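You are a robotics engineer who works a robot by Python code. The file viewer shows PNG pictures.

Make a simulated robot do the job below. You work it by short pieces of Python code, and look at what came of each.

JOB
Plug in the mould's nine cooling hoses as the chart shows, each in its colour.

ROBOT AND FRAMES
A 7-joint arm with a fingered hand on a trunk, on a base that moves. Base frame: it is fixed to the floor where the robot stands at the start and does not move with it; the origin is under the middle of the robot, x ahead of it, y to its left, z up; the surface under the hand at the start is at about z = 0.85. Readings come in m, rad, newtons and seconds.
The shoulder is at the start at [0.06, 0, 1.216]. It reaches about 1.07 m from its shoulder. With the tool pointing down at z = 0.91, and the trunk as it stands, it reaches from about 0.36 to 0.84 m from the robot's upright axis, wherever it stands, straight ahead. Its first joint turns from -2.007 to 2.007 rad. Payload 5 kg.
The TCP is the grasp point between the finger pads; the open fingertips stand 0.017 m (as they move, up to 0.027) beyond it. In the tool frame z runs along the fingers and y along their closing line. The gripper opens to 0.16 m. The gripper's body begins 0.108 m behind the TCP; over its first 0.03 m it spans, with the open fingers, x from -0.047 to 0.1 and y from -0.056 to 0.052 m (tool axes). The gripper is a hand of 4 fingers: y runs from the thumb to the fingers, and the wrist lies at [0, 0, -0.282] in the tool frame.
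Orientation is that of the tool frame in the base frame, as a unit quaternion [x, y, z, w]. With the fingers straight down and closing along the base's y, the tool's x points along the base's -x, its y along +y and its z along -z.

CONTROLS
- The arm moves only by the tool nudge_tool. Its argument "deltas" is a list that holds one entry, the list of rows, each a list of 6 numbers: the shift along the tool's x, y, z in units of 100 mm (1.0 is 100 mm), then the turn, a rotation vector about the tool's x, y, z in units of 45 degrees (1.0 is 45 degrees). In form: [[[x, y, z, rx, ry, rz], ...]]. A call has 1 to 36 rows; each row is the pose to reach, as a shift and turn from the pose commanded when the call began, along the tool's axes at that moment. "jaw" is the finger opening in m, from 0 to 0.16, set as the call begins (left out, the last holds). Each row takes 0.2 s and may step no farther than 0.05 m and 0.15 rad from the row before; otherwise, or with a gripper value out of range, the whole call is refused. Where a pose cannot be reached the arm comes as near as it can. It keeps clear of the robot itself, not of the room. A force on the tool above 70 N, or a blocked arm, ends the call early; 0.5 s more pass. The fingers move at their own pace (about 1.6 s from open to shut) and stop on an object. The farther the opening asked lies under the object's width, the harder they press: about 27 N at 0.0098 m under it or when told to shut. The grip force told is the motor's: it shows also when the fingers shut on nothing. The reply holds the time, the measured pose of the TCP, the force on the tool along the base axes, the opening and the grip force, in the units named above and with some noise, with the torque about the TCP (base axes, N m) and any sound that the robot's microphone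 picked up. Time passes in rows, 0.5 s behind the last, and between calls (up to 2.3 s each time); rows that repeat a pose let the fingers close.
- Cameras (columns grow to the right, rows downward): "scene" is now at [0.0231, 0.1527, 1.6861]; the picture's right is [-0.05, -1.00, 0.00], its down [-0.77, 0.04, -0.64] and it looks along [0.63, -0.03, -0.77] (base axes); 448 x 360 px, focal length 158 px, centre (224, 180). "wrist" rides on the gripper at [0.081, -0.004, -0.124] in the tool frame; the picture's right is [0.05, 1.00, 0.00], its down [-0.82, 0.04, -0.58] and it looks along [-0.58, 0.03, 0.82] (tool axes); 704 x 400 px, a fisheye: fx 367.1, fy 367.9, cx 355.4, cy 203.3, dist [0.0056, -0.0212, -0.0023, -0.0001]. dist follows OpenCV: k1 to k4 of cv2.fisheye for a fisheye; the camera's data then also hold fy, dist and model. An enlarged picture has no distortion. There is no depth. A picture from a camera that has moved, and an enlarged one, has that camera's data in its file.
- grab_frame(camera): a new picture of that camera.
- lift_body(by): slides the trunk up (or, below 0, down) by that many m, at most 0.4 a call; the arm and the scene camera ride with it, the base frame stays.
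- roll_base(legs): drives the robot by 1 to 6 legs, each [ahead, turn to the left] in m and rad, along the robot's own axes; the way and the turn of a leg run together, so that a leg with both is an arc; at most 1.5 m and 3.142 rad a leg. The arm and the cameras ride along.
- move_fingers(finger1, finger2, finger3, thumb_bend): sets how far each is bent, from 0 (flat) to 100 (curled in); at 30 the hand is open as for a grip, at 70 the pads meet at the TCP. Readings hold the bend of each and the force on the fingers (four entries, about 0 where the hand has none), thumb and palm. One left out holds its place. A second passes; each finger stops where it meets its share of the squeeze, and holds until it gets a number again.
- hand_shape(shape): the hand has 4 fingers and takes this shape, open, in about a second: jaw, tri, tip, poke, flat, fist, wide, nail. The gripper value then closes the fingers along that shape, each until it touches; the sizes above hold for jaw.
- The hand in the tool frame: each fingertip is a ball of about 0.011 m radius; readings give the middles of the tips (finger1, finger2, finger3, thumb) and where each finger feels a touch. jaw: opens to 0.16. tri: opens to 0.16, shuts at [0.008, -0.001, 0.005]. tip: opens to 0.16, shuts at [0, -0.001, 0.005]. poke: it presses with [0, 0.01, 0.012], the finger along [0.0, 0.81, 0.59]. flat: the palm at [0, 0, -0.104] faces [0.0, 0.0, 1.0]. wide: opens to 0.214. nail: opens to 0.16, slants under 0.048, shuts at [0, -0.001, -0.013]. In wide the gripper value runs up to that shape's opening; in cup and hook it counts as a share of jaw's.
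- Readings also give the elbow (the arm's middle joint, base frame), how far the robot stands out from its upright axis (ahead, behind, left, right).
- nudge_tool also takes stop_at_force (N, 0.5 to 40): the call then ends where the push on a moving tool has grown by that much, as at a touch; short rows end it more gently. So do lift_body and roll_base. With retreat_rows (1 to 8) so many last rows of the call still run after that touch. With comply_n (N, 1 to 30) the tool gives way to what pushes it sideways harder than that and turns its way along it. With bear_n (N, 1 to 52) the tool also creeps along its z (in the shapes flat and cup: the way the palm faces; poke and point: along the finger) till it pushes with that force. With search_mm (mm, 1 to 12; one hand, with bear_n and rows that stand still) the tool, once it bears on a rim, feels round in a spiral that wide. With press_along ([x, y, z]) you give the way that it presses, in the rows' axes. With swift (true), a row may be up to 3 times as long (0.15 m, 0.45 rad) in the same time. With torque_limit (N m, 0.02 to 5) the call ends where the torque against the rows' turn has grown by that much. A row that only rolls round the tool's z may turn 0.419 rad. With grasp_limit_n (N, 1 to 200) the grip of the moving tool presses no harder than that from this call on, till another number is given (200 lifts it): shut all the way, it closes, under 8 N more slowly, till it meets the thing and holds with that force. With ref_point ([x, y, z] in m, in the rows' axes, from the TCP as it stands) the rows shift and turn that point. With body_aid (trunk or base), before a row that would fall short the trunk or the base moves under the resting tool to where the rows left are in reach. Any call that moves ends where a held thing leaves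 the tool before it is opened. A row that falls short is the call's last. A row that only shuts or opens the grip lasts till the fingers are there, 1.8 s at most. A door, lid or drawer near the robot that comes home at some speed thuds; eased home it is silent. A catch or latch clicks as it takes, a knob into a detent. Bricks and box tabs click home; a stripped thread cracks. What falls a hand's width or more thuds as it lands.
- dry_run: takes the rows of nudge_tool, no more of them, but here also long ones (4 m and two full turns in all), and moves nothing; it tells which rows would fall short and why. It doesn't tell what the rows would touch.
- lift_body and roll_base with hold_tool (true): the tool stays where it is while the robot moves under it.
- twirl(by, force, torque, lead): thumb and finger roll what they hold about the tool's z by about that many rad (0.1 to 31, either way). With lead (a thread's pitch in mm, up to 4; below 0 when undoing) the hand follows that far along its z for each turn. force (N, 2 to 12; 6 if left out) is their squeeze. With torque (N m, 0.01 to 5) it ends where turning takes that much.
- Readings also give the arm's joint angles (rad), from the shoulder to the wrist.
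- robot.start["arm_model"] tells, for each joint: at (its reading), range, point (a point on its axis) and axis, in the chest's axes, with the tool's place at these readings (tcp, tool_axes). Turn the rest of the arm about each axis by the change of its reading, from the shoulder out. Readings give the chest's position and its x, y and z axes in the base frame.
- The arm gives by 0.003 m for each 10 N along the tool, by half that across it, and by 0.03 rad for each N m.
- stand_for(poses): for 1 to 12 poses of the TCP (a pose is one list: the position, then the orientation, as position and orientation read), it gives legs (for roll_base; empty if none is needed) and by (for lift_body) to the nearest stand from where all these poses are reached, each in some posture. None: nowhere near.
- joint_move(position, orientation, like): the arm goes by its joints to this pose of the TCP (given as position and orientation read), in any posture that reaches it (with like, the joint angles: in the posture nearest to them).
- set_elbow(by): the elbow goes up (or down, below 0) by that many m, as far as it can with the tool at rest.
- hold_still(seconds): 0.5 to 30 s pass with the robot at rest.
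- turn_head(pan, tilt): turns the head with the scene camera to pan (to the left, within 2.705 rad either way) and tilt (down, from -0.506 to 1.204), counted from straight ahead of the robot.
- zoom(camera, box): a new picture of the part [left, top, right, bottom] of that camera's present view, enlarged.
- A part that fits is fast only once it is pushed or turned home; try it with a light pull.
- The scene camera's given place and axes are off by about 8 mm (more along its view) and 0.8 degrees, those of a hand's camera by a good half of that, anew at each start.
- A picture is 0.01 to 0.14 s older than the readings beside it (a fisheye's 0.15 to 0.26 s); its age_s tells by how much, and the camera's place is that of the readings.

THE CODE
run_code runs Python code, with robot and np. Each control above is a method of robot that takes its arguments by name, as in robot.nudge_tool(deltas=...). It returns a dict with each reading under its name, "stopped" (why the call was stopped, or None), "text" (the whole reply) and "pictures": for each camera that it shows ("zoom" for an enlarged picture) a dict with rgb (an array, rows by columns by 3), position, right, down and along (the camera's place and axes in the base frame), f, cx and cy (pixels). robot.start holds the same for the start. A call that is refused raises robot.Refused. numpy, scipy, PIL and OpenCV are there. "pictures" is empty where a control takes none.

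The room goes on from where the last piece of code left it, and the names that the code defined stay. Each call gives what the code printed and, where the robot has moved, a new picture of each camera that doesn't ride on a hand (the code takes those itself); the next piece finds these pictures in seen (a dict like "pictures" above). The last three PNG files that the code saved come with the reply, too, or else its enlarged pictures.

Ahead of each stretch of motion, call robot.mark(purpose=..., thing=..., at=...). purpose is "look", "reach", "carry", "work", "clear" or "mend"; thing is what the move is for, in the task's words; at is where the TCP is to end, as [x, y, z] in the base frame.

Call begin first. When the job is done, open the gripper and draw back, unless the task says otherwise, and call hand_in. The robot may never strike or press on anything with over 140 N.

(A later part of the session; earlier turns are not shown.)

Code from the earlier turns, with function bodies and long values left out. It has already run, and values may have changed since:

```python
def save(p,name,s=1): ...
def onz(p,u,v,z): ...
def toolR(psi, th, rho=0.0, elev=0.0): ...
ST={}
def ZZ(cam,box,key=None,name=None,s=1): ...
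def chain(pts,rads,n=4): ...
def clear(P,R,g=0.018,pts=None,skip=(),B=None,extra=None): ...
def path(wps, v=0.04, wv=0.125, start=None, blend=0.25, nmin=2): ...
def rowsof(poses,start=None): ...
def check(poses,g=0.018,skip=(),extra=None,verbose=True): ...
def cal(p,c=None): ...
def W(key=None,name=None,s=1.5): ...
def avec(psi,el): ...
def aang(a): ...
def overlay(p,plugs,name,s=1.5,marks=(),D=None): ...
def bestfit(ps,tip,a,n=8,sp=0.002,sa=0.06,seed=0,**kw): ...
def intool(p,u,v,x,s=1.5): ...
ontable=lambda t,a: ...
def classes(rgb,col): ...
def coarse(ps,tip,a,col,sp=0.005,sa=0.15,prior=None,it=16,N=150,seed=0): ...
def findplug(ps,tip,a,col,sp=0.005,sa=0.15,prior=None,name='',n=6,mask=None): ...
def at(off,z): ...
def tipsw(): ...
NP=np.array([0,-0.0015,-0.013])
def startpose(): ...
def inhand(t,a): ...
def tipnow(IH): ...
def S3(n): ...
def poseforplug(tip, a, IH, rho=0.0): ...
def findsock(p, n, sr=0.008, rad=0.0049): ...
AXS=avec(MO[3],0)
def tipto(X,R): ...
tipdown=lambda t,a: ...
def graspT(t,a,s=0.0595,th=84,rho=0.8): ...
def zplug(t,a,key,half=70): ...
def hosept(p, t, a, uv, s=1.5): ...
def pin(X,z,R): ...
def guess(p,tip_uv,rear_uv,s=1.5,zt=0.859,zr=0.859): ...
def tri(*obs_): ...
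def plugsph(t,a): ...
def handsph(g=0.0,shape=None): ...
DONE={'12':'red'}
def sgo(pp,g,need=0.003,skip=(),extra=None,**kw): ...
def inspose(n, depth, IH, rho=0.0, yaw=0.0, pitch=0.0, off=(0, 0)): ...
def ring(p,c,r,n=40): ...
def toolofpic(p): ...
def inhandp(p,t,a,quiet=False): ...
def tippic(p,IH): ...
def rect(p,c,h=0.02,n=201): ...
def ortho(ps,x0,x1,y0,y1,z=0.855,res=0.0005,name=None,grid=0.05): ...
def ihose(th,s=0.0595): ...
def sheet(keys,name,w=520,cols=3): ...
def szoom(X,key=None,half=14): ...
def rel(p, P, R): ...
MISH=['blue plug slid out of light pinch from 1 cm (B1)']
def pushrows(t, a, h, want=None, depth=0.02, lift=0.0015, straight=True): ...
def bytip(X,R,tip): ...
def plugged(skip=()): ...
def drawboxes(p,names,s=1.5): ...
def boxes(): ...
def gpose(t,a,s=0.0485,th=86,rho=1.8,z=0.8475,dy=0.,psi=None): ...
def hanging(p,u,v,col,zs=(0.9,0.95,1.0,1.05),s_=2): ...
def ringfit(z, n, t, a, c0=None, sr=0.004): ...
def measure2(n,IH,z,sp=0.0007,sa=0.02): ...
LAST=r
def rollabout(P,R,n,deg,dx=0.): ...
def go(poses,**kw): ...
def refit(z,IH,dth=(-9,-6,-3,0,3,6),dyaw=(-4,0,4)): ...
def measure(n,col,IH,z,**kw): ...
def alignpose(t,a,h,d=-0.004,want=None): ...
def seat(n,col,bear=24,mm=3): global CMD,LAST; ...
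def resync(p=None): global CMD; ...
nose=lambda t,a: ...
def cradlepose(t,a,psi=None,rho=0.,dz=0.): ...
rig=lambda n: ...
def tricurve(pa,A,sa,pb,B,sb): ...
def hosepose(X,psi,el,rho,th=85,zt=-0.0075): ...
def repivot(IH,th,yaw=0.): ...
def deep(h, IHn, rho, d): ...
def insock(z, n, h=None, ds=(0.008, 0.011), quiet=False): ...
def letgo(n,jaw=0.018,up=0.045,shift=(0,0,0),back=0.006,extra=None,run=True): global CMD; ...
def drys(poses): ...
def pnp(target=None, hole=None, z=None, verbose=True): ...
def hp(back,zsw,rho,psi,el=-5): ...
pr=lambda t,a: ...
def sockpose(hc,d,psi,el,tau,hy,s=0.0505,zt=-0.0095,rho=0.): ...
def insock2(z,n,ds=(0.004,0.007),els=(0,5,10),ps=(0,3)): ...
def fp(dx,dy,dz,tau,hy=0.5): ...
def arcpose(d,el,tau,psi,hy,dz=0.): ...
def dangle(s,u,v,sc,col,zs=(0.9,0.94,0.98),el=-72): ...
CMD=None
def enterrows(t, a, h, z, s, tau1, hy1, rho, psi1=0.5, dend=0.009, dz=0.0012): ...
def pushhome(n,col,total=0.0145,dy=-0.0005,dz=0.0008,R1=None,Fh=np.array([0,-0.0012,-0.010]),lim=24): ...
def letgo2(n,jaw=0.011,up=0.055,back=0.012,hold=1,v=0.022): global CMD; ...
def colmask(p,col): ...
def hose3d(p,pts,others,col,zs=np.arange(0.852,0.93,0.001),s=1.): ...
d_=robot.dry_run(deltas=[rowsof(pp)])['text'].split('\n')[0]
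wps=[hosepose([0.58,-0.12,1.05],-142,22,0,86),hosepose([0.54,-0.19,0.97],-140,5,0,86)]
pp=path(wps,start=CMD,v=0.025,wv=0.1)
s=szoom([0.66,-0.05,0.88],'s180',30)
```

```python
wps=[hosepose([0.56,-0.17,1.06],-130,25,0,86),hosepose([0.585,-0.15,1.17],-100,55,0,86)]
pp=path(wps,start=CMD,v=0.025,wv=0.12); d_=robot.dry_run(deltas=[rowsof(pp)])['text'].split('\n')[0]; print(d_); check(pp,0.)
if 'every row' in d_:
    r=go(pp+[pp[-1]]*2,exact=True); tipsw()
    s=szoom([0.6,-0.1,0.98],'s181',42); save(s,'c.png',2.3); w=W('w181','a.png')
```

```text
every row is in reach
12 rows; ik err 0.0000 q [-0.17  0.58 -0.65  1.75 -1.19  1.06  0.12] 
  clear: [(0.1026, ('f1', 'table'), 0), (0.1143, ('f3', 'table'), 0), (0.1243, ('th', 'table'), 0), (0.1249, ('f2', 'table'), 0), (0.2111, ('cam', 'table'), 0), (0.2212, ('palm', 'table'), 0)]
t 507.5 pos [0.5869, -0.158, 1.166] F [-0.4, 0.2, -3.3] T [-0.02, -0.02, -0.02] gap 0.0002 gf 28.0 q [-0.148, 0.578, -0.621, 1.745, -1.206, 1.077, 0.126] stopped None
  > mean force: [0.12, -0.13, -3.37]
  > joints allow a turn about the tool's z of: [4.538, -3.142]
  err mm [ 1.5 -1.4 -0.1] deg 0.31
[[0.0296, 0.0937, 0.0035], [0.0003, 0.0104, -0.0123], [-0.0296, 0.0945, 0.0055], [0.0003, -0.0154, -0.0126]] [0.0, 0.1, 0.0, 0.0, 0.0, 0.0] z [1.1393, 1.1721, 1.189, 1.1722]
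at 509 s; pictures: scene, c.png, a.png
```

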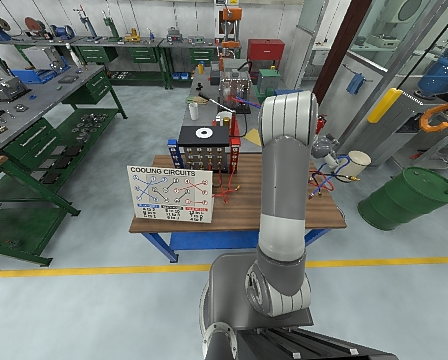

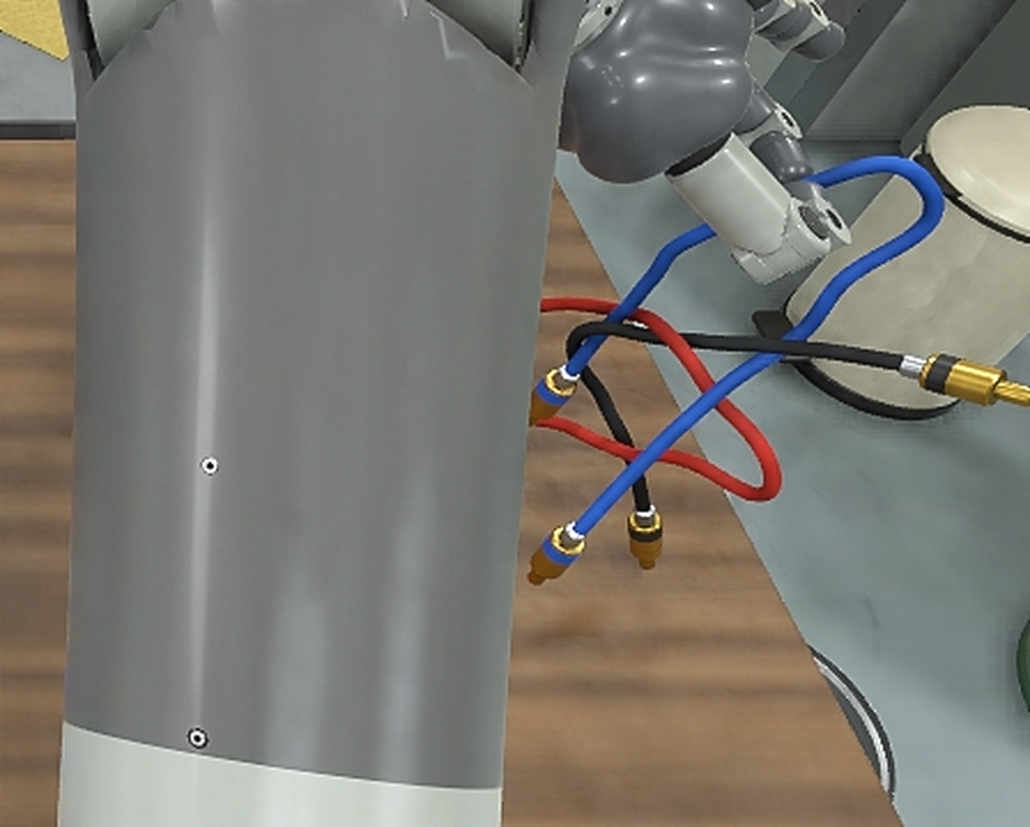

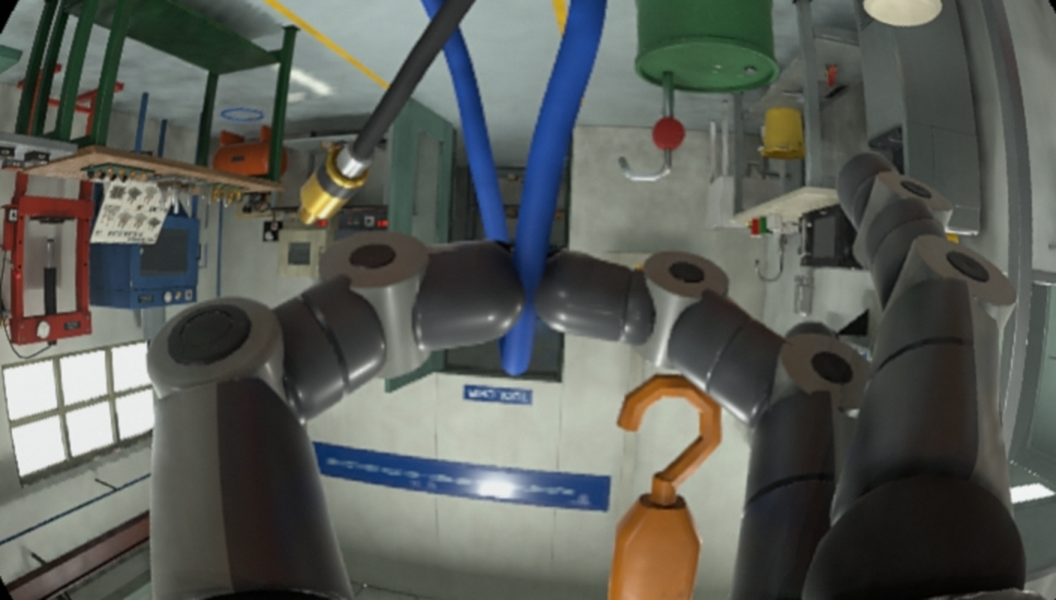

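```python
Pe,Re=hosepose([0.60,-0.09,1.175],-92,82,0,86)
pp=path([(Pe,Re)],start=CMD,v=0.025,wv=0.12)
for k in range(2): pp+=[(Pe+[0,0,-0.03],Re),(Pe+[0,0,0.018],Re)]
pp+=[(Pe,Re)]*3
d_=robot.dry_run(deltas=[rowsof(pp)])['text'].split('\n')[0]; print(d_); check(pp,0.)
robot.mark(purpose='work',thing='shake the black and red hoses off the blue one',at=[float(x) for x in Pe])
if 'every row' in d_:
    r=go(pp,exact=True); tipsw()
    s=szoom([0.6,-0.1,0.98],'s182',42); save(s,'c.png',2.3); w=W('w182','a.png')
```

```text
every row is in reach
13 rows; ik err 0.0000 q [-0.48  0.79 -0.78  1.93 -1.62  1.21  0.59] 
  clear: [(0.1572, ('fore', 'postR'), 6), (0.161, ('wr', 'postR'), 6), (0.176, ('fore', 'chart'), 6), (0.1808, ('fore', 'top'), 6), (0.1846, ('wr', 'top'), 6), (0.201, ('wr', 'chart'), 6)]
t 512.0 pos [0.6008, -0.0967, 1.1751] F [-1.0, -0.1, -0.8] T [0.05, 0.04, 0.03] gap 0.0002 gf 26.6 q [-0.483, 0.799, -0.794, 1.925, -1.62, 1.201, 0.59] stopped None
  > mean force: [0.24, 0.13, -1.56]
  > joints allow a turn about the tool's z of: [2.443, -3.491]
  > heard: thud
  err mm [-0.4  0.8  0.6] deg 0.45
[[0.0296, 0.0937, 0.0035], [0.0001, 0.0085, -0.012], [-0.0296, 0.0945, 0.0055], [0.0006, -0.0135, -0.0139]] [0.0, 0.1, 0.0, 0.0, 0.0, 0.0] z [1.1452, 1.1758, 1.2041, 1.1754]
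at 513 s; pictures: scene, c.png, a.png
```

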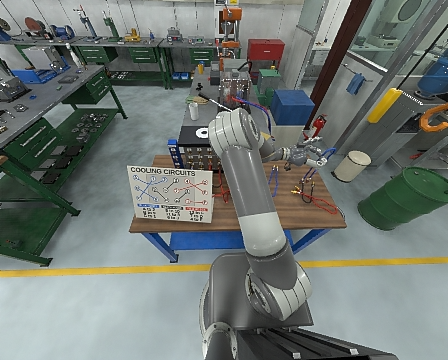

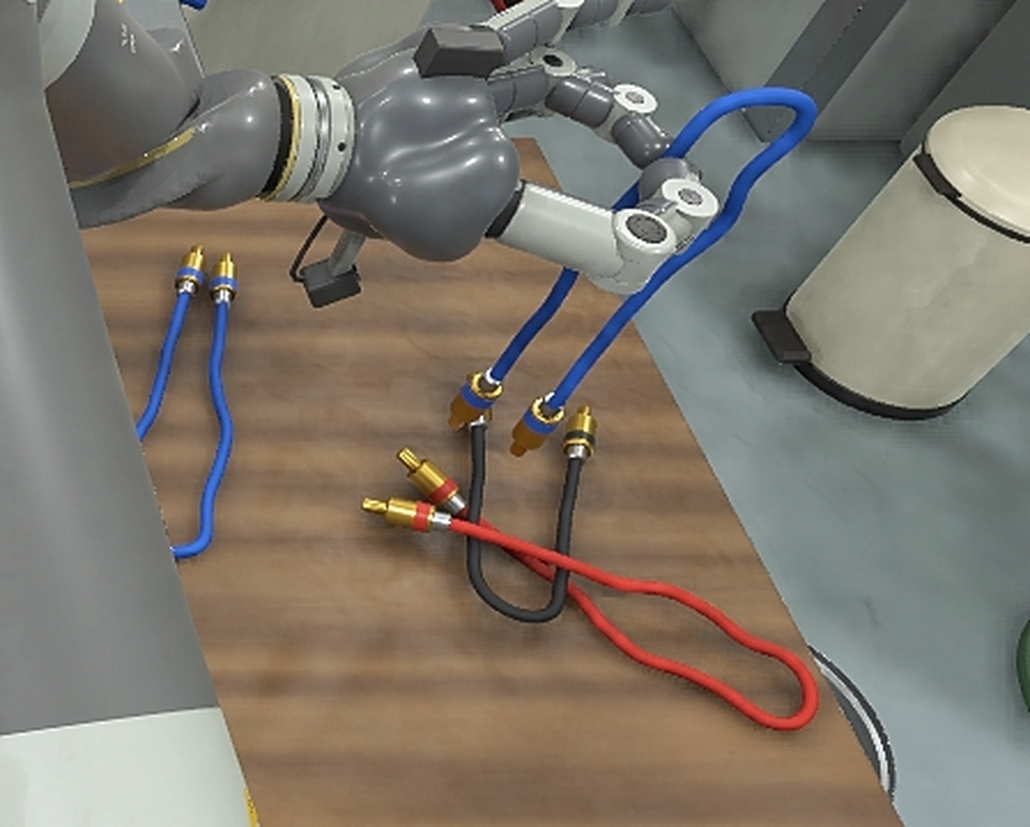

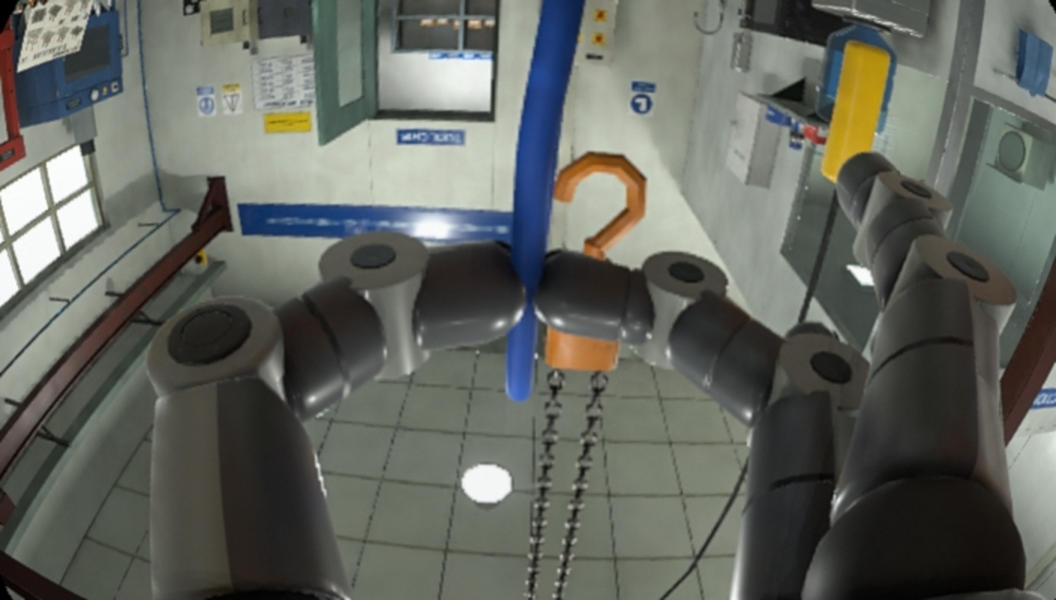

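```python
MISH.append('untangling: loose black and red hoses slid off the lifted blue one and fell ~15 cm onto the bench (thud)')
wps=[hosepose([0.54,0.06,1.16],-92,60,0,86),hosepose([0.485,0.19,1.12],-90,42,0,86),hosepose([0.475,0.18,1.05],-90,32,0,86),hosepose([0.47,0.11,0.96],-90,16,3,86),hosepose([0.47,0.05,0.895],-90,4,5,86),hosepose([0.47,0.03,0.872],-90,0,6,86)]
pp=path(wps,start=CMD,v=0.028,wv=0.12); d_=robot.dry_run(deltas=[rowsof(pp)])['text'].split('\n')[0]; print(d_)
robot.mark(purpose='carry',thing='blue hose: lay it aside',at=[float(x) for x in pp[-1][0]])
if 'every row' in d_:
    r=sgo(pp,0.,0.002,exact=True); tipsw()
    s=szoom([0.55,0.1,0.86],'s183',42); save(s,'c.png',2.3); w=W('w183','a.png')
```

```text
every row is in reach
24 rows; ik err 0.0001 q [ 0.62  0.58  0.08  2.27 -0.32  0.2  -0.33] 
  clear: [(0.0078, ('f1', 'table'), 23), (0.012, ('f3', 'table'), 23), (0.0147, ('th', 'table'), 23), (0.018, ('f2', 'table'), 23), (0.1129, ('cam', 'chart'), 12), (0.114, ('cam', 'table'), 23)]
t 521.9 pos [0.4728, 0.0274, 0.8647] F [0.3, 0.2, -0.5] T [0.0, 0.0, -0.03] gap 0.0003 gf 12.4 q [0.583, 0.574, 0.033, 2.272, -0.187, 0.194, -0.456] stopped None
  > joints allow a turn about the tool's z of: [5.061, -3.316]
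  err mm [ 0.5 -2.1 -0. ] deg 0.28
[[0.0304, 0.094, 0.0043], [-0.0003, 0.0098, -0.0107], [-0.0301, 0.0934, 0.0049], [0.0, -0.0156, -0.0133]] [0.0, 0.0, 0.0, 0.0, 0.1, 0.0] z [0.8683, 0.8764, 0.8721, 0.8762]
at 522 s; pictures: scene, c.png, a.png
```

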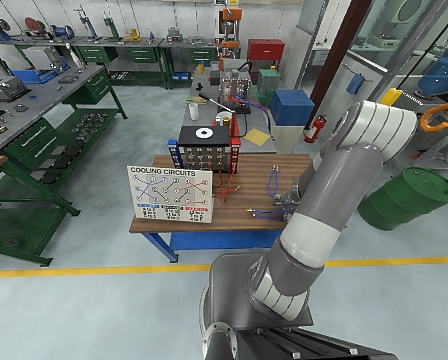

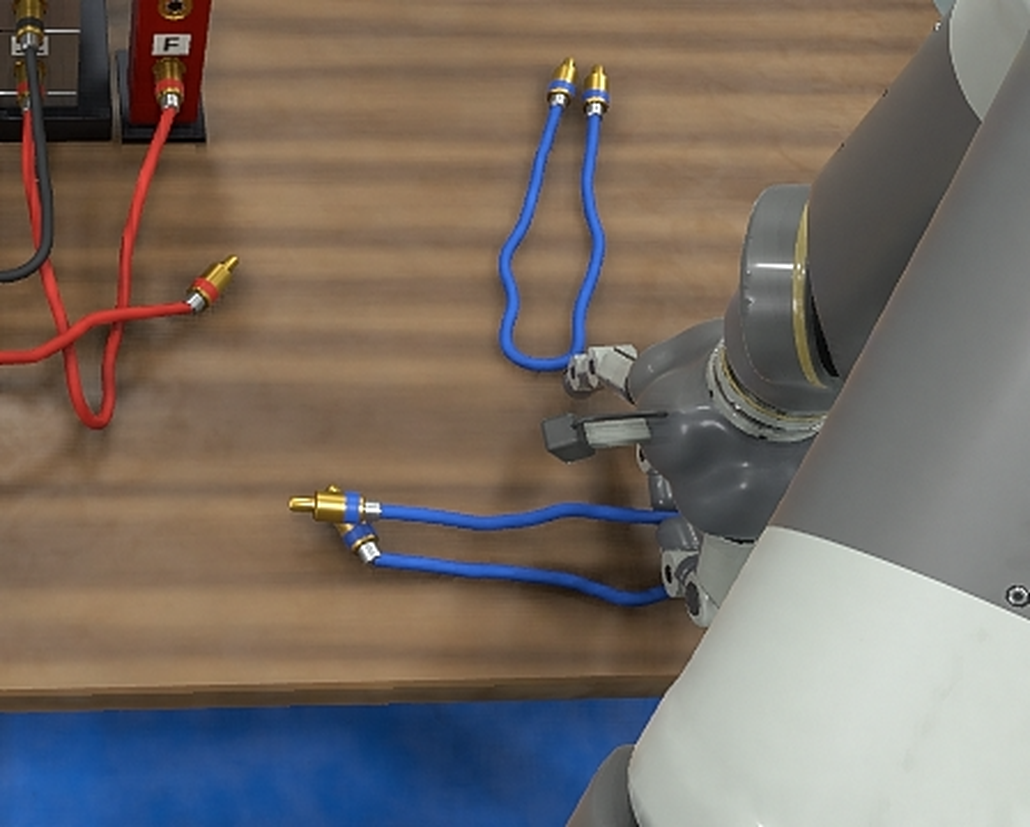

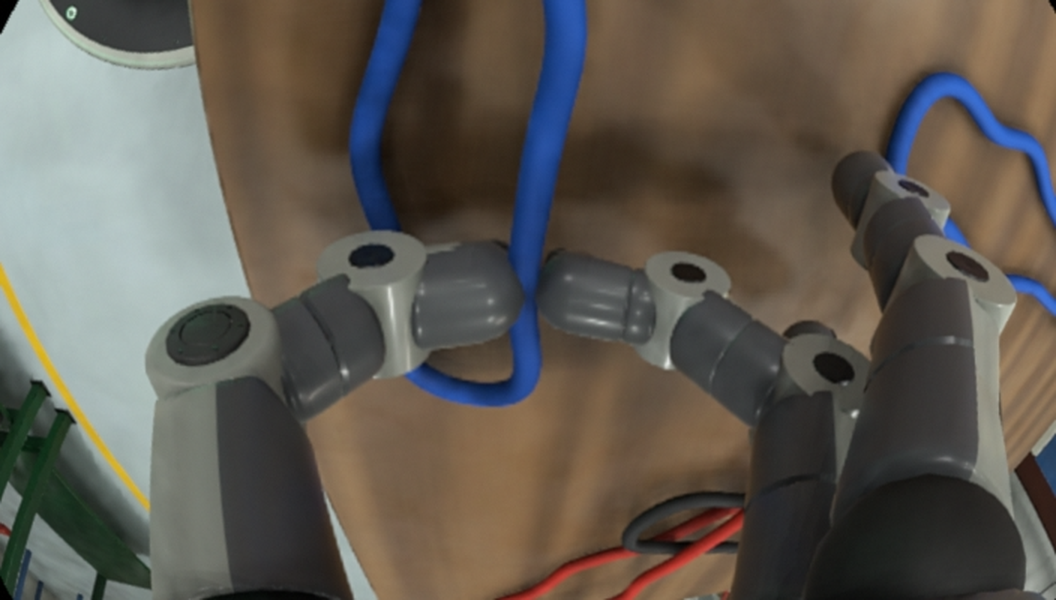

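```python
sc=ZZ('scene',[60,40,390,305],'sc','sc.png',1.0); print(sc['rgb'].shape)
w=W('w','w.png',1.5)
s1=ZZ('scene',[130,110,280,230],'s1'); s2=ZZ('scene',[200,110,350,230],'s2'); s3=ZZ('scene',[130,170,280,290],'s3'); s4=ZZ('scene',[200,170,350,290],'s4'); s5=ZZ('scene',[60,110,210,230],'s5')
ortho([s1,s2,s3,s4,s5,sc],0.38,0.98,-0.32,0.55,name='or.png',res=0.0007)
print(LAST['text'])
```

```text
(360, 448, 3)
time: 521.9
position: [0.4728, 0.0274, 0.8647]
orientation: [0.707, 0.704, 0.012, 0.064]
force: [0.3, 0.2, -0.5]
wrist_torque: [0.0, 0.0, -0.03]
finger_gap: 0.0003
grasp_force: 12.4
shape: nail
bend: [28.0, 74.0, 27.0, 85.0]
finger forces: [0.0, 0.0, 0.0, 0.0, 0.1, 0.0]
fingertips: [[0.0304, 0.094, 0.0043], [-0.0003, 0.0098, -0.0107], [-0.0301, 0.0934, 0.0049], [0.0, -0.0156, -0.0133]]
joint angles: [0.583, 0.574, 0.033, 2.272, -0.187, 0.194, -0.456]
elbow: [0.3092, 0.1224, 1.512]
joints allow a turn about the tool's z of: [5.061, -3.316]
trunk travel left (down, up): [-0.815, 0.175]
robot x, y, heading: [0.0428, 0.257, 0.009]
stands out: [0.534, 0.302, 0.345, 0.345]
chest position: [0.0453, 0.2526, 1.2065]
chest axes: [[1.0, 0.0083, 0.0], [-0.0083, 1.0, 0.0], [0.0, 0.0, 1.0]]
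head pan, tilt: [-0.047, 0.883]
at 522 s; pictures: sc.png, w.png, or.png
```

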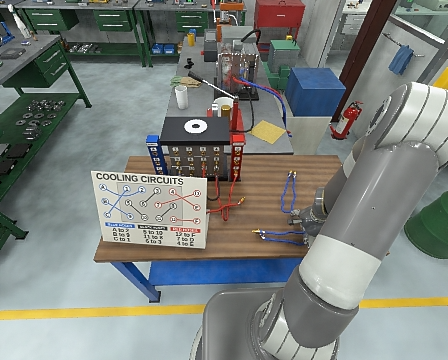

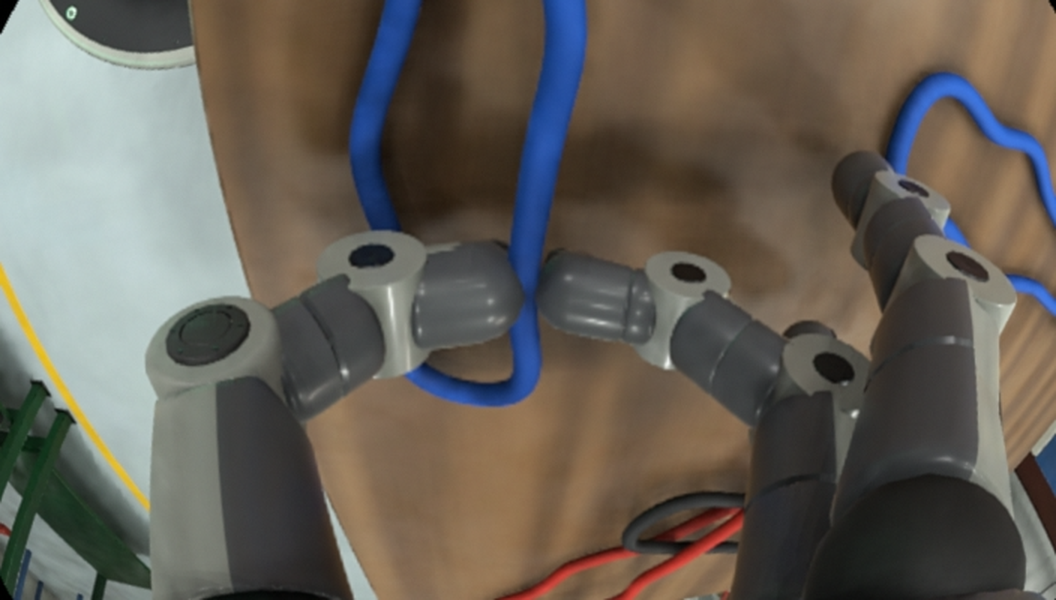

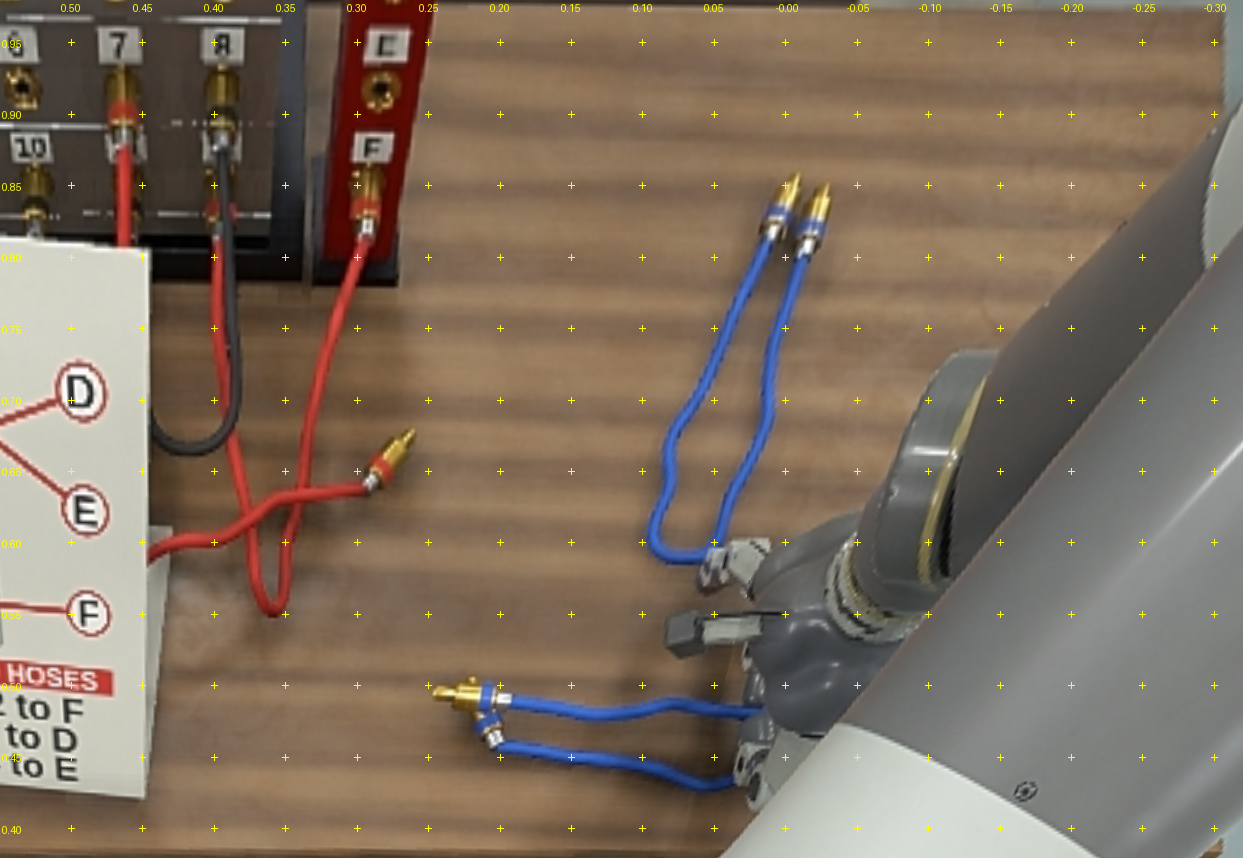

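```python
for g in (0.0,0.018,0.04):
    H=handsph(g); print(g,{k:np.round(v[0],3).tolist() for k,v in H.items()})
r=robot.grab_frame(camera='wrist'); print({k:r[k] for k in ('bend','fingertips','finger_gap','finger forces')} if 'bend' in r else r.keys())
print(LAST['bend'],CMD)
```

```text
0.0 {'f2': [0.0, 0.01, -0.012, 0.01], 'th': [0.0, -0.012, -0.014, 0.012], 'f1': [0.03, 0.094, 0.005, 0.01], 'f3': [-0.03, 0.094, 0.005, 0.01], 'palm': [-0.025, -0.034, -0.128, 0.022], 'cam': [0.07, -0.014, -0.12, 0.012], 'wr': [0.0, 0.0, -0.165, 0.033]}
0.018 {'f2': [0.0, 0.019, -0.012, 0.01], 'th': [0.0, -0.021, -0.014, 0.012], 'f1': [0.03, 0.124, -0.014, 0.01], 'f3': [-0.03, 0.124, -0.014, 0.01], 'palm': [-0.025, -0.034, -0.128, 0.022], 'cam': [0.07, -0.014, -0.12, 0.012], 'wr': [0.0, 0.0, -0.165, 0.033]}
0.04 {'f2': [0.0, 0.03, -0.012, 0.01], 'th': [0.0, -0.032, -0.014, 0.012], 'f1': [0.03, 0.124, -0.014, 0.01], 'f3': [-0.03, 0.124, -0.014, 0.01], 'palm': [-0.025, -0.034, -0.128, 0.022], 'cam': [0.07, -0.014, -0.12, 0.012], 'wr': [0.0, 0.0, -0.165, 0.033]}
dict_keys(['stopped', 'text', 'taken', 'pictures'])
[28.0, 74.0, 27.0, 85.0] (array([0.4723, 0.0295, 0.8647]), array([[ 0.0073,  0.9945,  0.1043],
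       [ 0.9976, -0.    , -0.0698],
       [-0.0694,  0.1045, -0.9921]]))
at 522 s; pictures: none, as the robot has not moved
```

```python
z=szoom(np.array([0.66,0.275,0.859]),'r2',half=9)
t,a=findplug([z],[0.681,0.26,0.859],avec(np.radians(-38),0),'red',prior=ontable,name='R2')
overlay(z,[(t,a)],'o.png',1.5); R2=(t,a)
z2=szoom(np.array([0.68,0.35,0.90]),'r2w',half=28); save(z2,'s.png',2)
IHf=(NP+np.array([-0.0485,0,0.003]),np.array([-1,0,0.]))
for rho in (0,10,20,30):
    P,R=inspose('D',0.013,ihose(78,0.0485),rho,3.5); print('D',rho,clear(P,R,0.004,extra=plugged())[:4])
DONE2=dict(DONE); ex=dict(plugged(),pD=np.vstack([plugsph(S3('D')+AXS*0.013,AXS)[2:],[np.r_[S3('D')-AXS*d,0.004] for d in(0.045,0.052,0.06,0.07)]]))
for rho in (40,55,65,75,85,95):
    P,R=inspose('E',0.013,ihose(80,0.061),rho,0); print('E',rho,clear(P,R,0.0,extra=ex)[:4], clear(P,R,0.013,extra=ex)[:2])
```

```text
R2 tip [0.673  0.2623 0.8588] psi -40.1 el -0.0 inl (132, 617)
D 0 [(-0.0036, 'f3', 'top'), (0.0003, 'f3', 'mould'), (0.0233, 'th', 'postR'), (0.0234, 'f2', 'top')]
D 10 [(-0.0053, 'f3', 'top'), (0.0003, 'f3', 'mould'), (0.0188, 'f3', 'postR'), (0.0219, 'f2', 'top')]
D 20 [(-0.0071, 'f3', 'top'), (0.0003, 'f3', 'mould'), (0.0147, 'f3', 'postR'), (0.0215, 'f2', 'top')]
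D 30 [(-0.0089, 'f3', 'top'), (0.0003, 'f3', 'mould'), (0.0111, 'f3', 'postR'), (0.022, 'f2', 'top')]
E 40 [(0.0013, 'f2', 'pD'), (0.0046, 'f3', 'pD'), (0.0073, 'f3', 'mould'), (0.011, 'f1', 'pD')] [(0.0057, 'f2', 'pD'), (0.0061, 'f3', 'top')]
E 55 [(-0.0111, 'f2', 'pD'), (0.0001, 'f3', 'pD'), (0.0061, 'f1', 'pD'), (0.0073, 'f3', 'mould')] [(-0.0086, 'f2', 'pD'), (-0.0004, 'f3', 'top')]
E 65 [(-0.0108, 'f2', 'pD'), (-0.0006, 'f3', 'pD'), (0.0065, 'f1', 'pD'), (0.0104, 'f3', 'postR')] [(-0.0142, 'f2', 'pD'), (-0.0004, 'f3', 'top')]
E 75 [(-0.0015, 'f2', 'pD'), (0.0024, 'f3', 'pD'), (0.0047, 'f3', 'top'), (0.0056, 'f1', 'pD')] [(-0.0068, 'f2', 'pD'), (0.0076, 'f3', 'top')]
E 85 [(0.0048, 'f3', 'pD'), (0.0054, 'f2', 'pD'), (0.0073, 'f3', 'postR'), (0.0083, 'f1', 'pD')] [(0.001, 'f2', 'pD'), (0.0052, 'th', 'pF')]
E 95 [(0.004, 'th', 'pF'), (0.0073, 'f3', 'postR'), (0.0103, 'f3', 'pD'), (0.0117, 'f2', 'pD')] [(-0.0008, 'th', 'pF'), (0.0067, 'f2', 'pD')]
at 522 s; pictures: o.png, s.png
```

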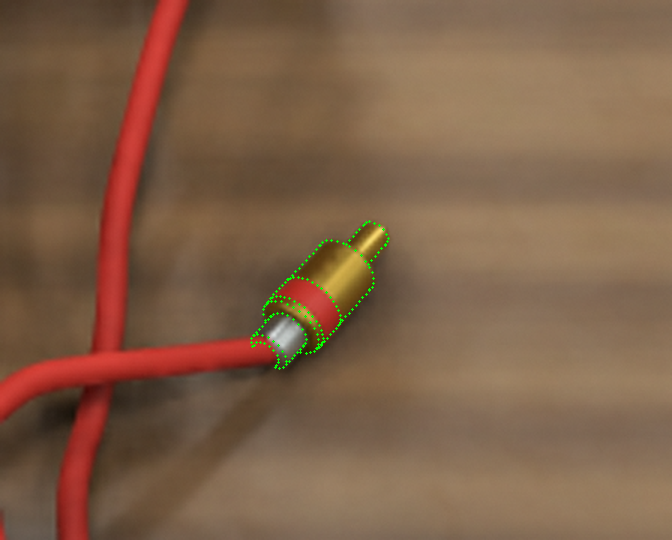

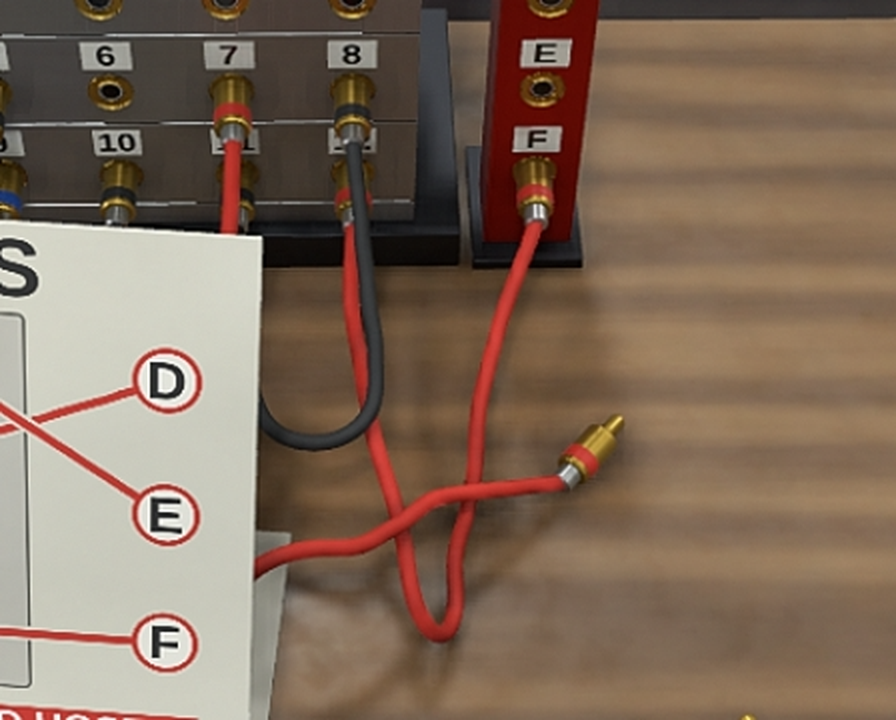

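```python
P0,R0=CMD
robot.mark(purpose='clear',thing='blue hose laid on the bench',at=[float(x) for x in P0+[0,0,0.05]])
pp=[(P0,R0),(P0+[0,0,0.002],R0)]; pp+=path([(P0+[0,0.005,0.05],R0)],start=pp[-1],v=0.025)
r=go(pp,jaw=0.02,exact=True); tipsw()
Pv=np.array([0.60,0.235,0.975]); Rv=toolR(-40,86,1.8)
robot.mark(purpose='reach',thing='free plug of the red hose from 7',at=[float(x) for x in Pv])
pp=path([(np.array([0.52,0.12,0.97]),toolR(-65,86,1.8)),(Pv,Rv)])
r=sgo(pp,0.02,0.01,exact=True)
w=W('v1','w.png',1.5); zp=zplug(*R2,'v1z',60); save(zp,'z.png',1.5)
```

```text
t 524.1 pos [0.4714, 0.0338, 0.9138] F [0.8, 0.3, 0.0] T [-0.02, 0.0, -0.03] gap 0.021 gf 0.0 q [0.597, 0.438, 0.061, 2.299, -0.202, 0.321, -0.496] stopped None
  > joints allow a turn about the tool's z of: [5.061, -3.316]
  err mm [-0.9 -0.7 -0.9] deg 0.28
[[0.0297, 0.1237, -0.0153], [0.0003, 0.0215, -0.0116], [-0.03, 0.1243, -0.0147], [0.0006, -0.0229, -0.0143]] [0.0, 0.0, 0.1, 0.1, 0.0, 0.1] z [0.9401, 0.9276, 0.9439, 0.9255]
9 rows; ik err 0.0000 q [ 0.31  0.46  0.32  2.04 -0.46  0.71 -0.85] 
  clear: [(0.0696, ('th', 'table'), 0), (0.0747, ('f2', 'table'), 0), (0.078, ('f3', 'pF'), 8), (0.0833, ('f3', 'p8'), 8), (0.0846, ('f3', 'postR'), 8), (0.0847, ('f1', 'table'), 0)]
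t 526.3 pos [0.5999, 0.2323, 0.9751] F [-0.1, -0.9, 0.5] T [0.03, 0.01, 0.01] gap 0.021 gf 0.1 q [0.302, 0.454, 0.311, 2.037, -0.454, 0.709, -0.859] stopped None
  > joints allow a turn about the tool's z of: [5.76, -2.443]
  err mm [-0.1 -2.7  0.1] deg 0.20
at 526 s; pictures: scene, w.png, z.png
```

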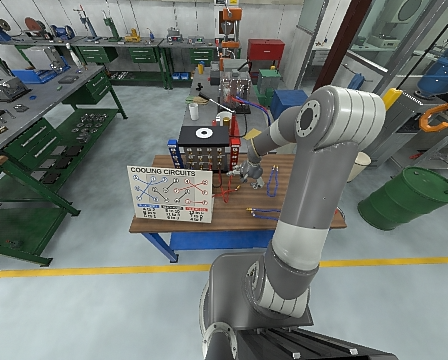

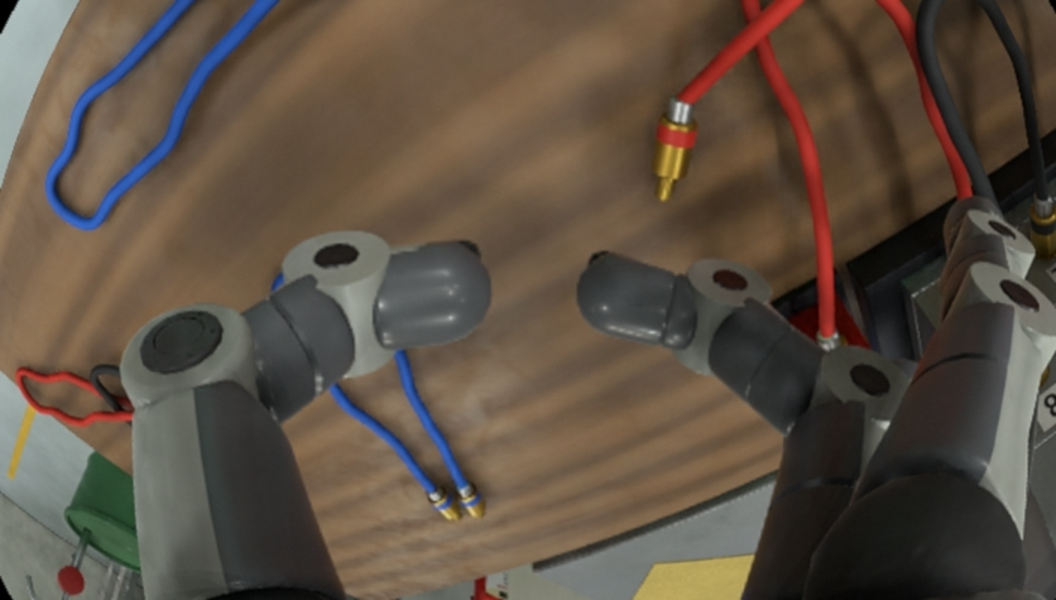

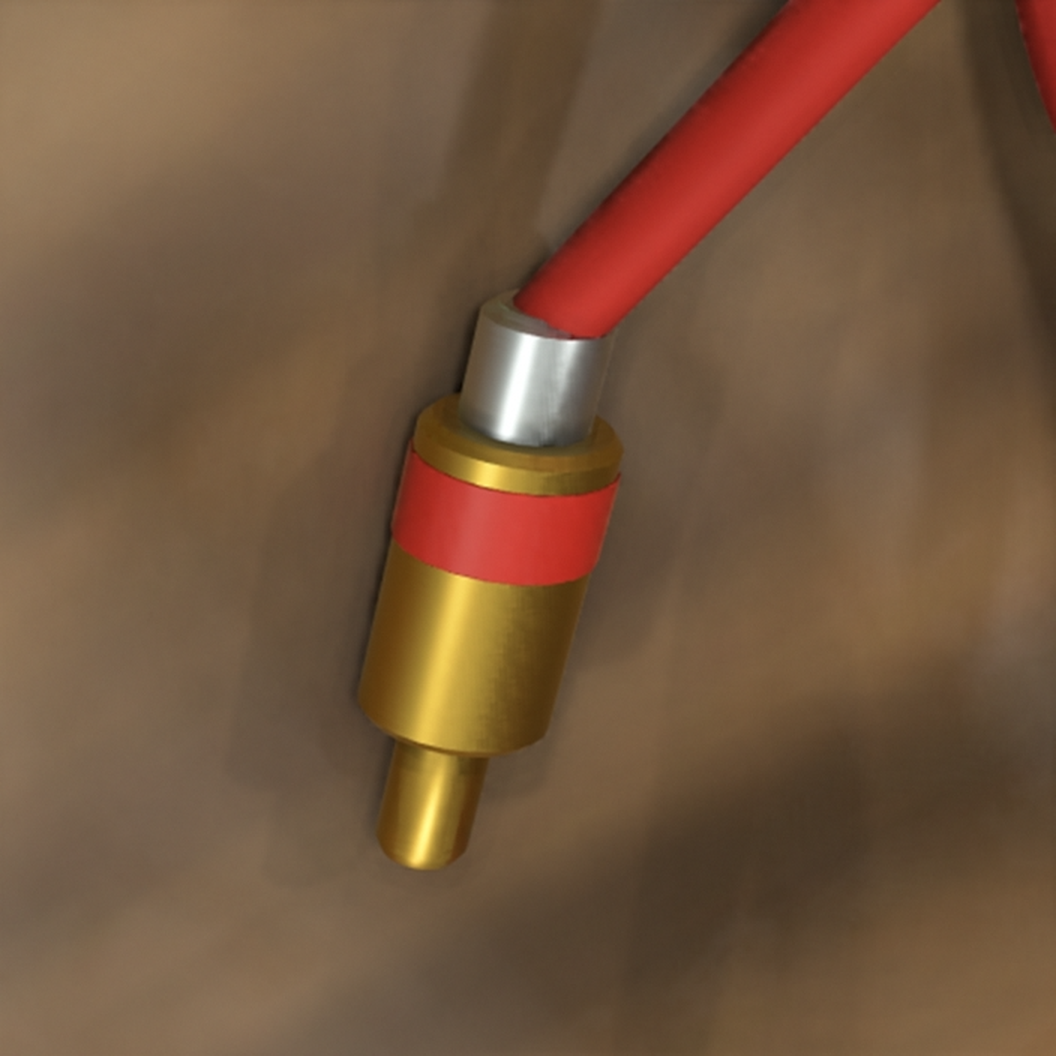

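```python
t,a=findplug([ST['v1z']],*R2,'red',prior=ontable,name='R2'); R2=(t,a)
print('R1 F-leg'); X1=hose3d(ST['v1'],[(826,320),(823,260),(820,200),(810,150),(793,105),(772,65),(760,40)],[ST['r2w']],'red',zs=np.arange(0.852,0.94,0.001),s=1.5)
print('R1 12-leg'); X2=hose3d(ST['v1'],[(963,185),(950,150),(932,110),(915,65),(903,25),(888,3)],[ST['r2w']],'red',zs=np.arange(0.852,0.94,0.001),s=1.5)
print('K1 8-leg'); X3=hose3d(ST['v1'],[(983,190),(965,150),(943,105),(928,60),(927,20)],[ST['r2w']],'black',zs=np.arange(0.88,1.0,0.001),s=1.5)
print('R2'); X4=hose3d(ST['v1'],[(695,88),(720,62),(750,35),(790,3)],[ST['r2w']],'red',zs=np.arange(0.852,0.90,0.001),s=1.5)
```

```text
R2 tip [0.6731 0.2629 0.859 ] psi -40.1 el -0.2 inl (110, 881)
R1 F-leg
(826, 320) [0.7544 0.306  0.908 ] score 4.0 [0.908]
(823, 260) [0.7264 0.3176 0.897 ] score 4.0 [0.897]
(820, 200) [0.6925 0.327  0.897 ] score 4.0 [0.897]
(810, 150) [0.6724 0.3338 0.888 ] score 4.0 [0.888]
(793, 105) [0.6542 0.3375 0.878 ] score 4.0 [0.878]
(772, 65) [0.6366 0.3389 0.869 ] score 4.0 [0.869]
(760, 40) [0.6303 0.3432 0.853 ] score 4.0 [0.853]
R1 12-leg
(963, 185) [0.7173 0.3984 0.912 ] score 4.0 [0.912]
(950, 150) [0.6976 0.3967 0.908 ] score 4.0 [0.908]
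(932, 110) [0.6765 0.3945 0.903 ] score 3.9 [0.903]
(915, 65) [0.6533 0.3932 0.901 ] score 1.1 [0.901]
(903, 25) [0.6284 0.3878 0.911 ] score 3.9 [0.911]
(888, 3) [0.6192 0.3867 0.907 ] score 4.0 [0.907]
K1 8-leg
(983, 190) [0.7634 0.4342 0.88  ] score 2.5 [0.88]
(965, 150) [0.6809 0.3905 0.931 ] score 1.8 [0.931]
(943, 105) [0.6569 0.3851 0.929 ] score 0.9 [0.929]
(928, 60) [0.6379 0.3854 0.926 ] score 1.0 [0.926]
(927, 20) [0.6493 0.4208 0.88  ] score 1.9 [0.88]
R2
(695, 88) [0.6287 0.3029 0.866 ] score 3.9 [0.866]
(720, 62) [0.6187 0.3165 0.879 ] score 4.0 [0.879]
(750, 35) [0.6127 0.3322 0.885 ] score 4.0 [0.885]
(790, 3) [0.61  0.355 0.883] score 4.0 [0.883]
at 526 s; pictures: none, as the robot has not moved
```

```python
HF=chain([[0.756,0.301,0.914],[0.726,0.315,0.906],[0.6925,0.327,0.893],[0.672,0.334,0.884],[0.654,0.338,0.874],[0.637,0.339,0.864],[0.58,0.35,0.854]],[.004]*7,4)
H12=chain([[0.756,0.396,0.914],[0.717,0.398,0.908],[0.68,0.395,0.896],[0.63,0.385,0.87],[0.58,0.375,0.854]],[.004]*5,5)
H8=chain([[0.756,0.396,0.974],[0.72,0.393,0.968],[0.69,0.39,0.955],[0.65,0.385,0.935],[0.625,0.395,0.92],[0.62,0.43,0.91]],[.004]*6,4)
t,a=R2; G=gpose(t,a,0.0485,86,1.8,0.8472); left=np.array([-a[1],a[0],0]); up=np.array([0,0,1.])
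pre=(G[0]-left*0.017+up*0.026,G[1]); pre2=(G[0]-left*0.05+up*0.065,G[1])
ex=dict(HF=HF,H12=H12,H8=H8,pl=plugsph(t,a))
for nm,q in (('G',G),('pre',pre),('pre2',pre2)): print(nm,q[0],[c for c in clear(*q,0.024,skip=('table',),extra=dict(plugged(),**ex))[:7]])
robot.mark(purpose='reach',thing='free plug of the red hose from 7',at=[float(x) for x in G[0]])
pp=path([pre2,pre],v=0.03)
r=sgo(pp,0.024,-0.006,skip=('table',),extra=ex,exact=True,jaw=0.024)
if r:
    zp=zplug(t,a,'v2z',75); t,a=findplug([zp],t,a,'red',prior=ontable,name='R2',sp=0.003); R2=(t,a); overlay(zp,[R2],'o.png',1); W('v2','w.png',1.5)
```

```text
G [0.6379 0.295  0.8472] [(-0.0127, 'f2', 'HF'), (-0.0089, 'f1', 'H12'), (0.0032, 'f3', 'HF'), (0.0043, 'th', 'pl'), (0.0058, 'f1', 'H8'), (0.0076, 'f2', 'pl'), (0.0301, 'f2', 'H12')]
pre [0.627  0.2819 0.8732] [(-0.006, 'f1', 'H12'), (0.0038, 'f1', 'H8'), (0.008, 'f2', 'HF'), (0.0103, 'f3', 'HF'), (0.0112, 'f2', 'pl'), (0.0282, 'th', 'pl'), (0.0296, 'f3', 'H12')]
pre2 [0.6057 0.2567 0.9122] [(0.0059, 'f1', 'H8'), (0.0209, 'f3', 'HF'), (0.0304, 'f1', 'H12'), (0.0373, 'f3', 'pF'), (0.045, 'f1', 'HF'), (0.0507, 'f3', 'H8'), (0.0526, 'f2', 'pl')]
6 rows; ik err 0.0002 q [ 0.12  0.71  0.22  1.94 -0.51  0.53 -0.62] 
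  clear: [(-0.0093, ('f1', 'H12'), 4), (0.0038, ('f1', 'H8'), 4), (0.008, ('f2', 'HF'), 5), (0.0103, ('f3', 'HF'), 5), (0.0112, ('f2', 'pl'), 5), (0.0282, ('th', 'pl'), 5)]
NOT RUN
at 526 s; pictures: none, as the robot has not moved
```

```python
pre=(G[0]-left*0.020+up*0.024,G[1]); pre2=(G[0]-left*0.058+up*0.058,G[1])
pp=path([pre2,pre],v=0.03)
r=sgo(pp,0.024,0.002,skip=('table',),extra=dict(HF=HF,H8=H8,pl=plugsph(t,a)),exact=True,jaw=0.024)
if r:
    tipsw(); zp=zplug(t,a,'v2z',75); t,a=findplug([zp],t,a,'red',prior=ontable,name='R2',sp=0.003); R2=(t,a); overlay(zp,[R2],'o.png',0.8); W('v2','w.png',1.5)
```

```text
6 rows; ik err 0.0002 q [ 0.12  0.71  0.21  1.95 -0.51  0.52 -0.62] 
  clear: [(0.0065, ('f1', 'H8'), 5), (0.0071, ('f3', 'HF'), 5), (0.009, ('f2', 'pl'), 5), (0.0095, ('f2', 'HF'), 5), (0.0296, ('th', 'pl'), 5), (0.0338, ('f3', 'pF'), 4)]
t 527.8 pos [0.6256, 0.2783, 0.8698] F [-0.8, -0.3, 0.9] T [0.05, -0.01, -0.02] gap 0.0236 gf 0.1 q [0.12, 0.705, 0.209, 1.951, -0.504, 0.517, -0.628] stopped None
  > joints allow a turn about the tool's z of: [5.236, -2.793]
  err mm [ 0.6 -1.3 -1.4] deg 0.27
[[0.0297, 0.1237, -0.0153], [0.0, 0.0216, -0.0124], [-0.03, 0.1243, -0.0147], [-0.0001, -0.0248, -0.014]] [0.1, 0.0, 0.1, 0.0, 0.0, 0.0] z [0.8872, 0.8829, 0.891, 0.8829]
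R2 tip [0.6824 0.2716 0.8582] psi -40.6 el 0.6 inl (35, -1)
at 528 s; pictures: scene, o.png, w.png
```

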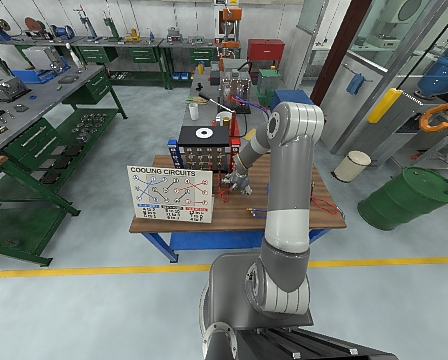

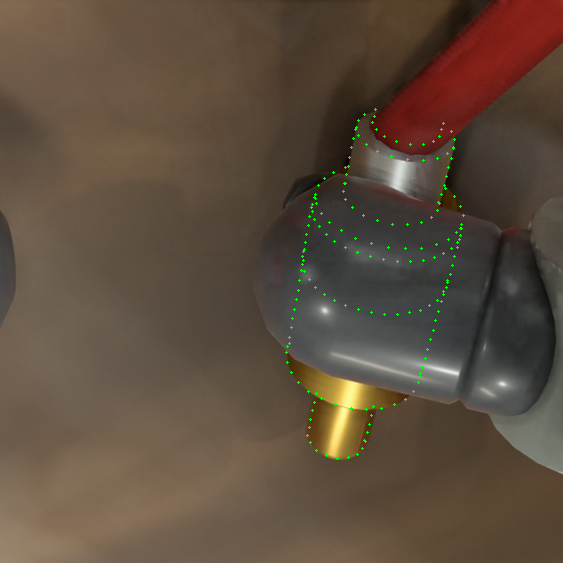

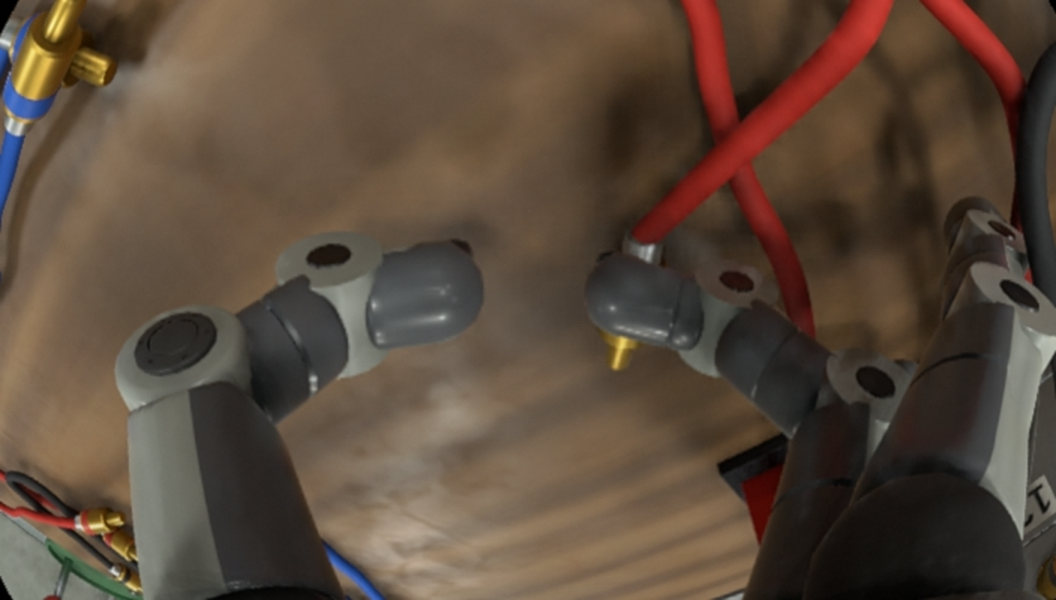

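```python
t,a=R2; left=np.array([-a[1],a[0],0]); q=cal(ST['v2'])
for nm,pts in (('F',[(705,20,0.856),(722,120,0.862),(745,190,0.868),(790,270,0.878),(803,320,0.884)]),('R2',[(660,220,0.861),(735,150,0.872),(830,65,0.875),(870,10,0.875)])):
    for u,v,z in pts:
        X=onz(q,u/1.5,v/1.5,z); print(nm,np.round(X,4),'s %.3f v %.3f'%((t-X)@a,(X-t)@left))
s_=szoom(np.array([0.66,0.32,0.87]),'s',half=22); save(s_,'s.png',2)
```

```text
F [0.5994 0.3499 0.856 ] s 0.114 v 0.005
F [0.6223 0.3398 0.862 ] s 0.090 v 0.013
F [0.6401 0.3357 0.868 ] s 0.074 v 0.021
F [0.6636 0.3361 0.878 ] s 0.056 v 0.037
F [0.6775 0.3331 0.884 ] s 0.043 v 0.043
R2 [0.6391 0.3115 0.861 ] s 0.059 v 0.002
R2 [0.6257 0.338  0.872 ] s 0.086 v 0.014
R2 [0.6174 0.3685 0.875 ] s 0.112 v 0.031
R2 [0.6102 0.3845 0.875 ] s 0.128 v 0.039
at 528 s; pictures: s.png
```

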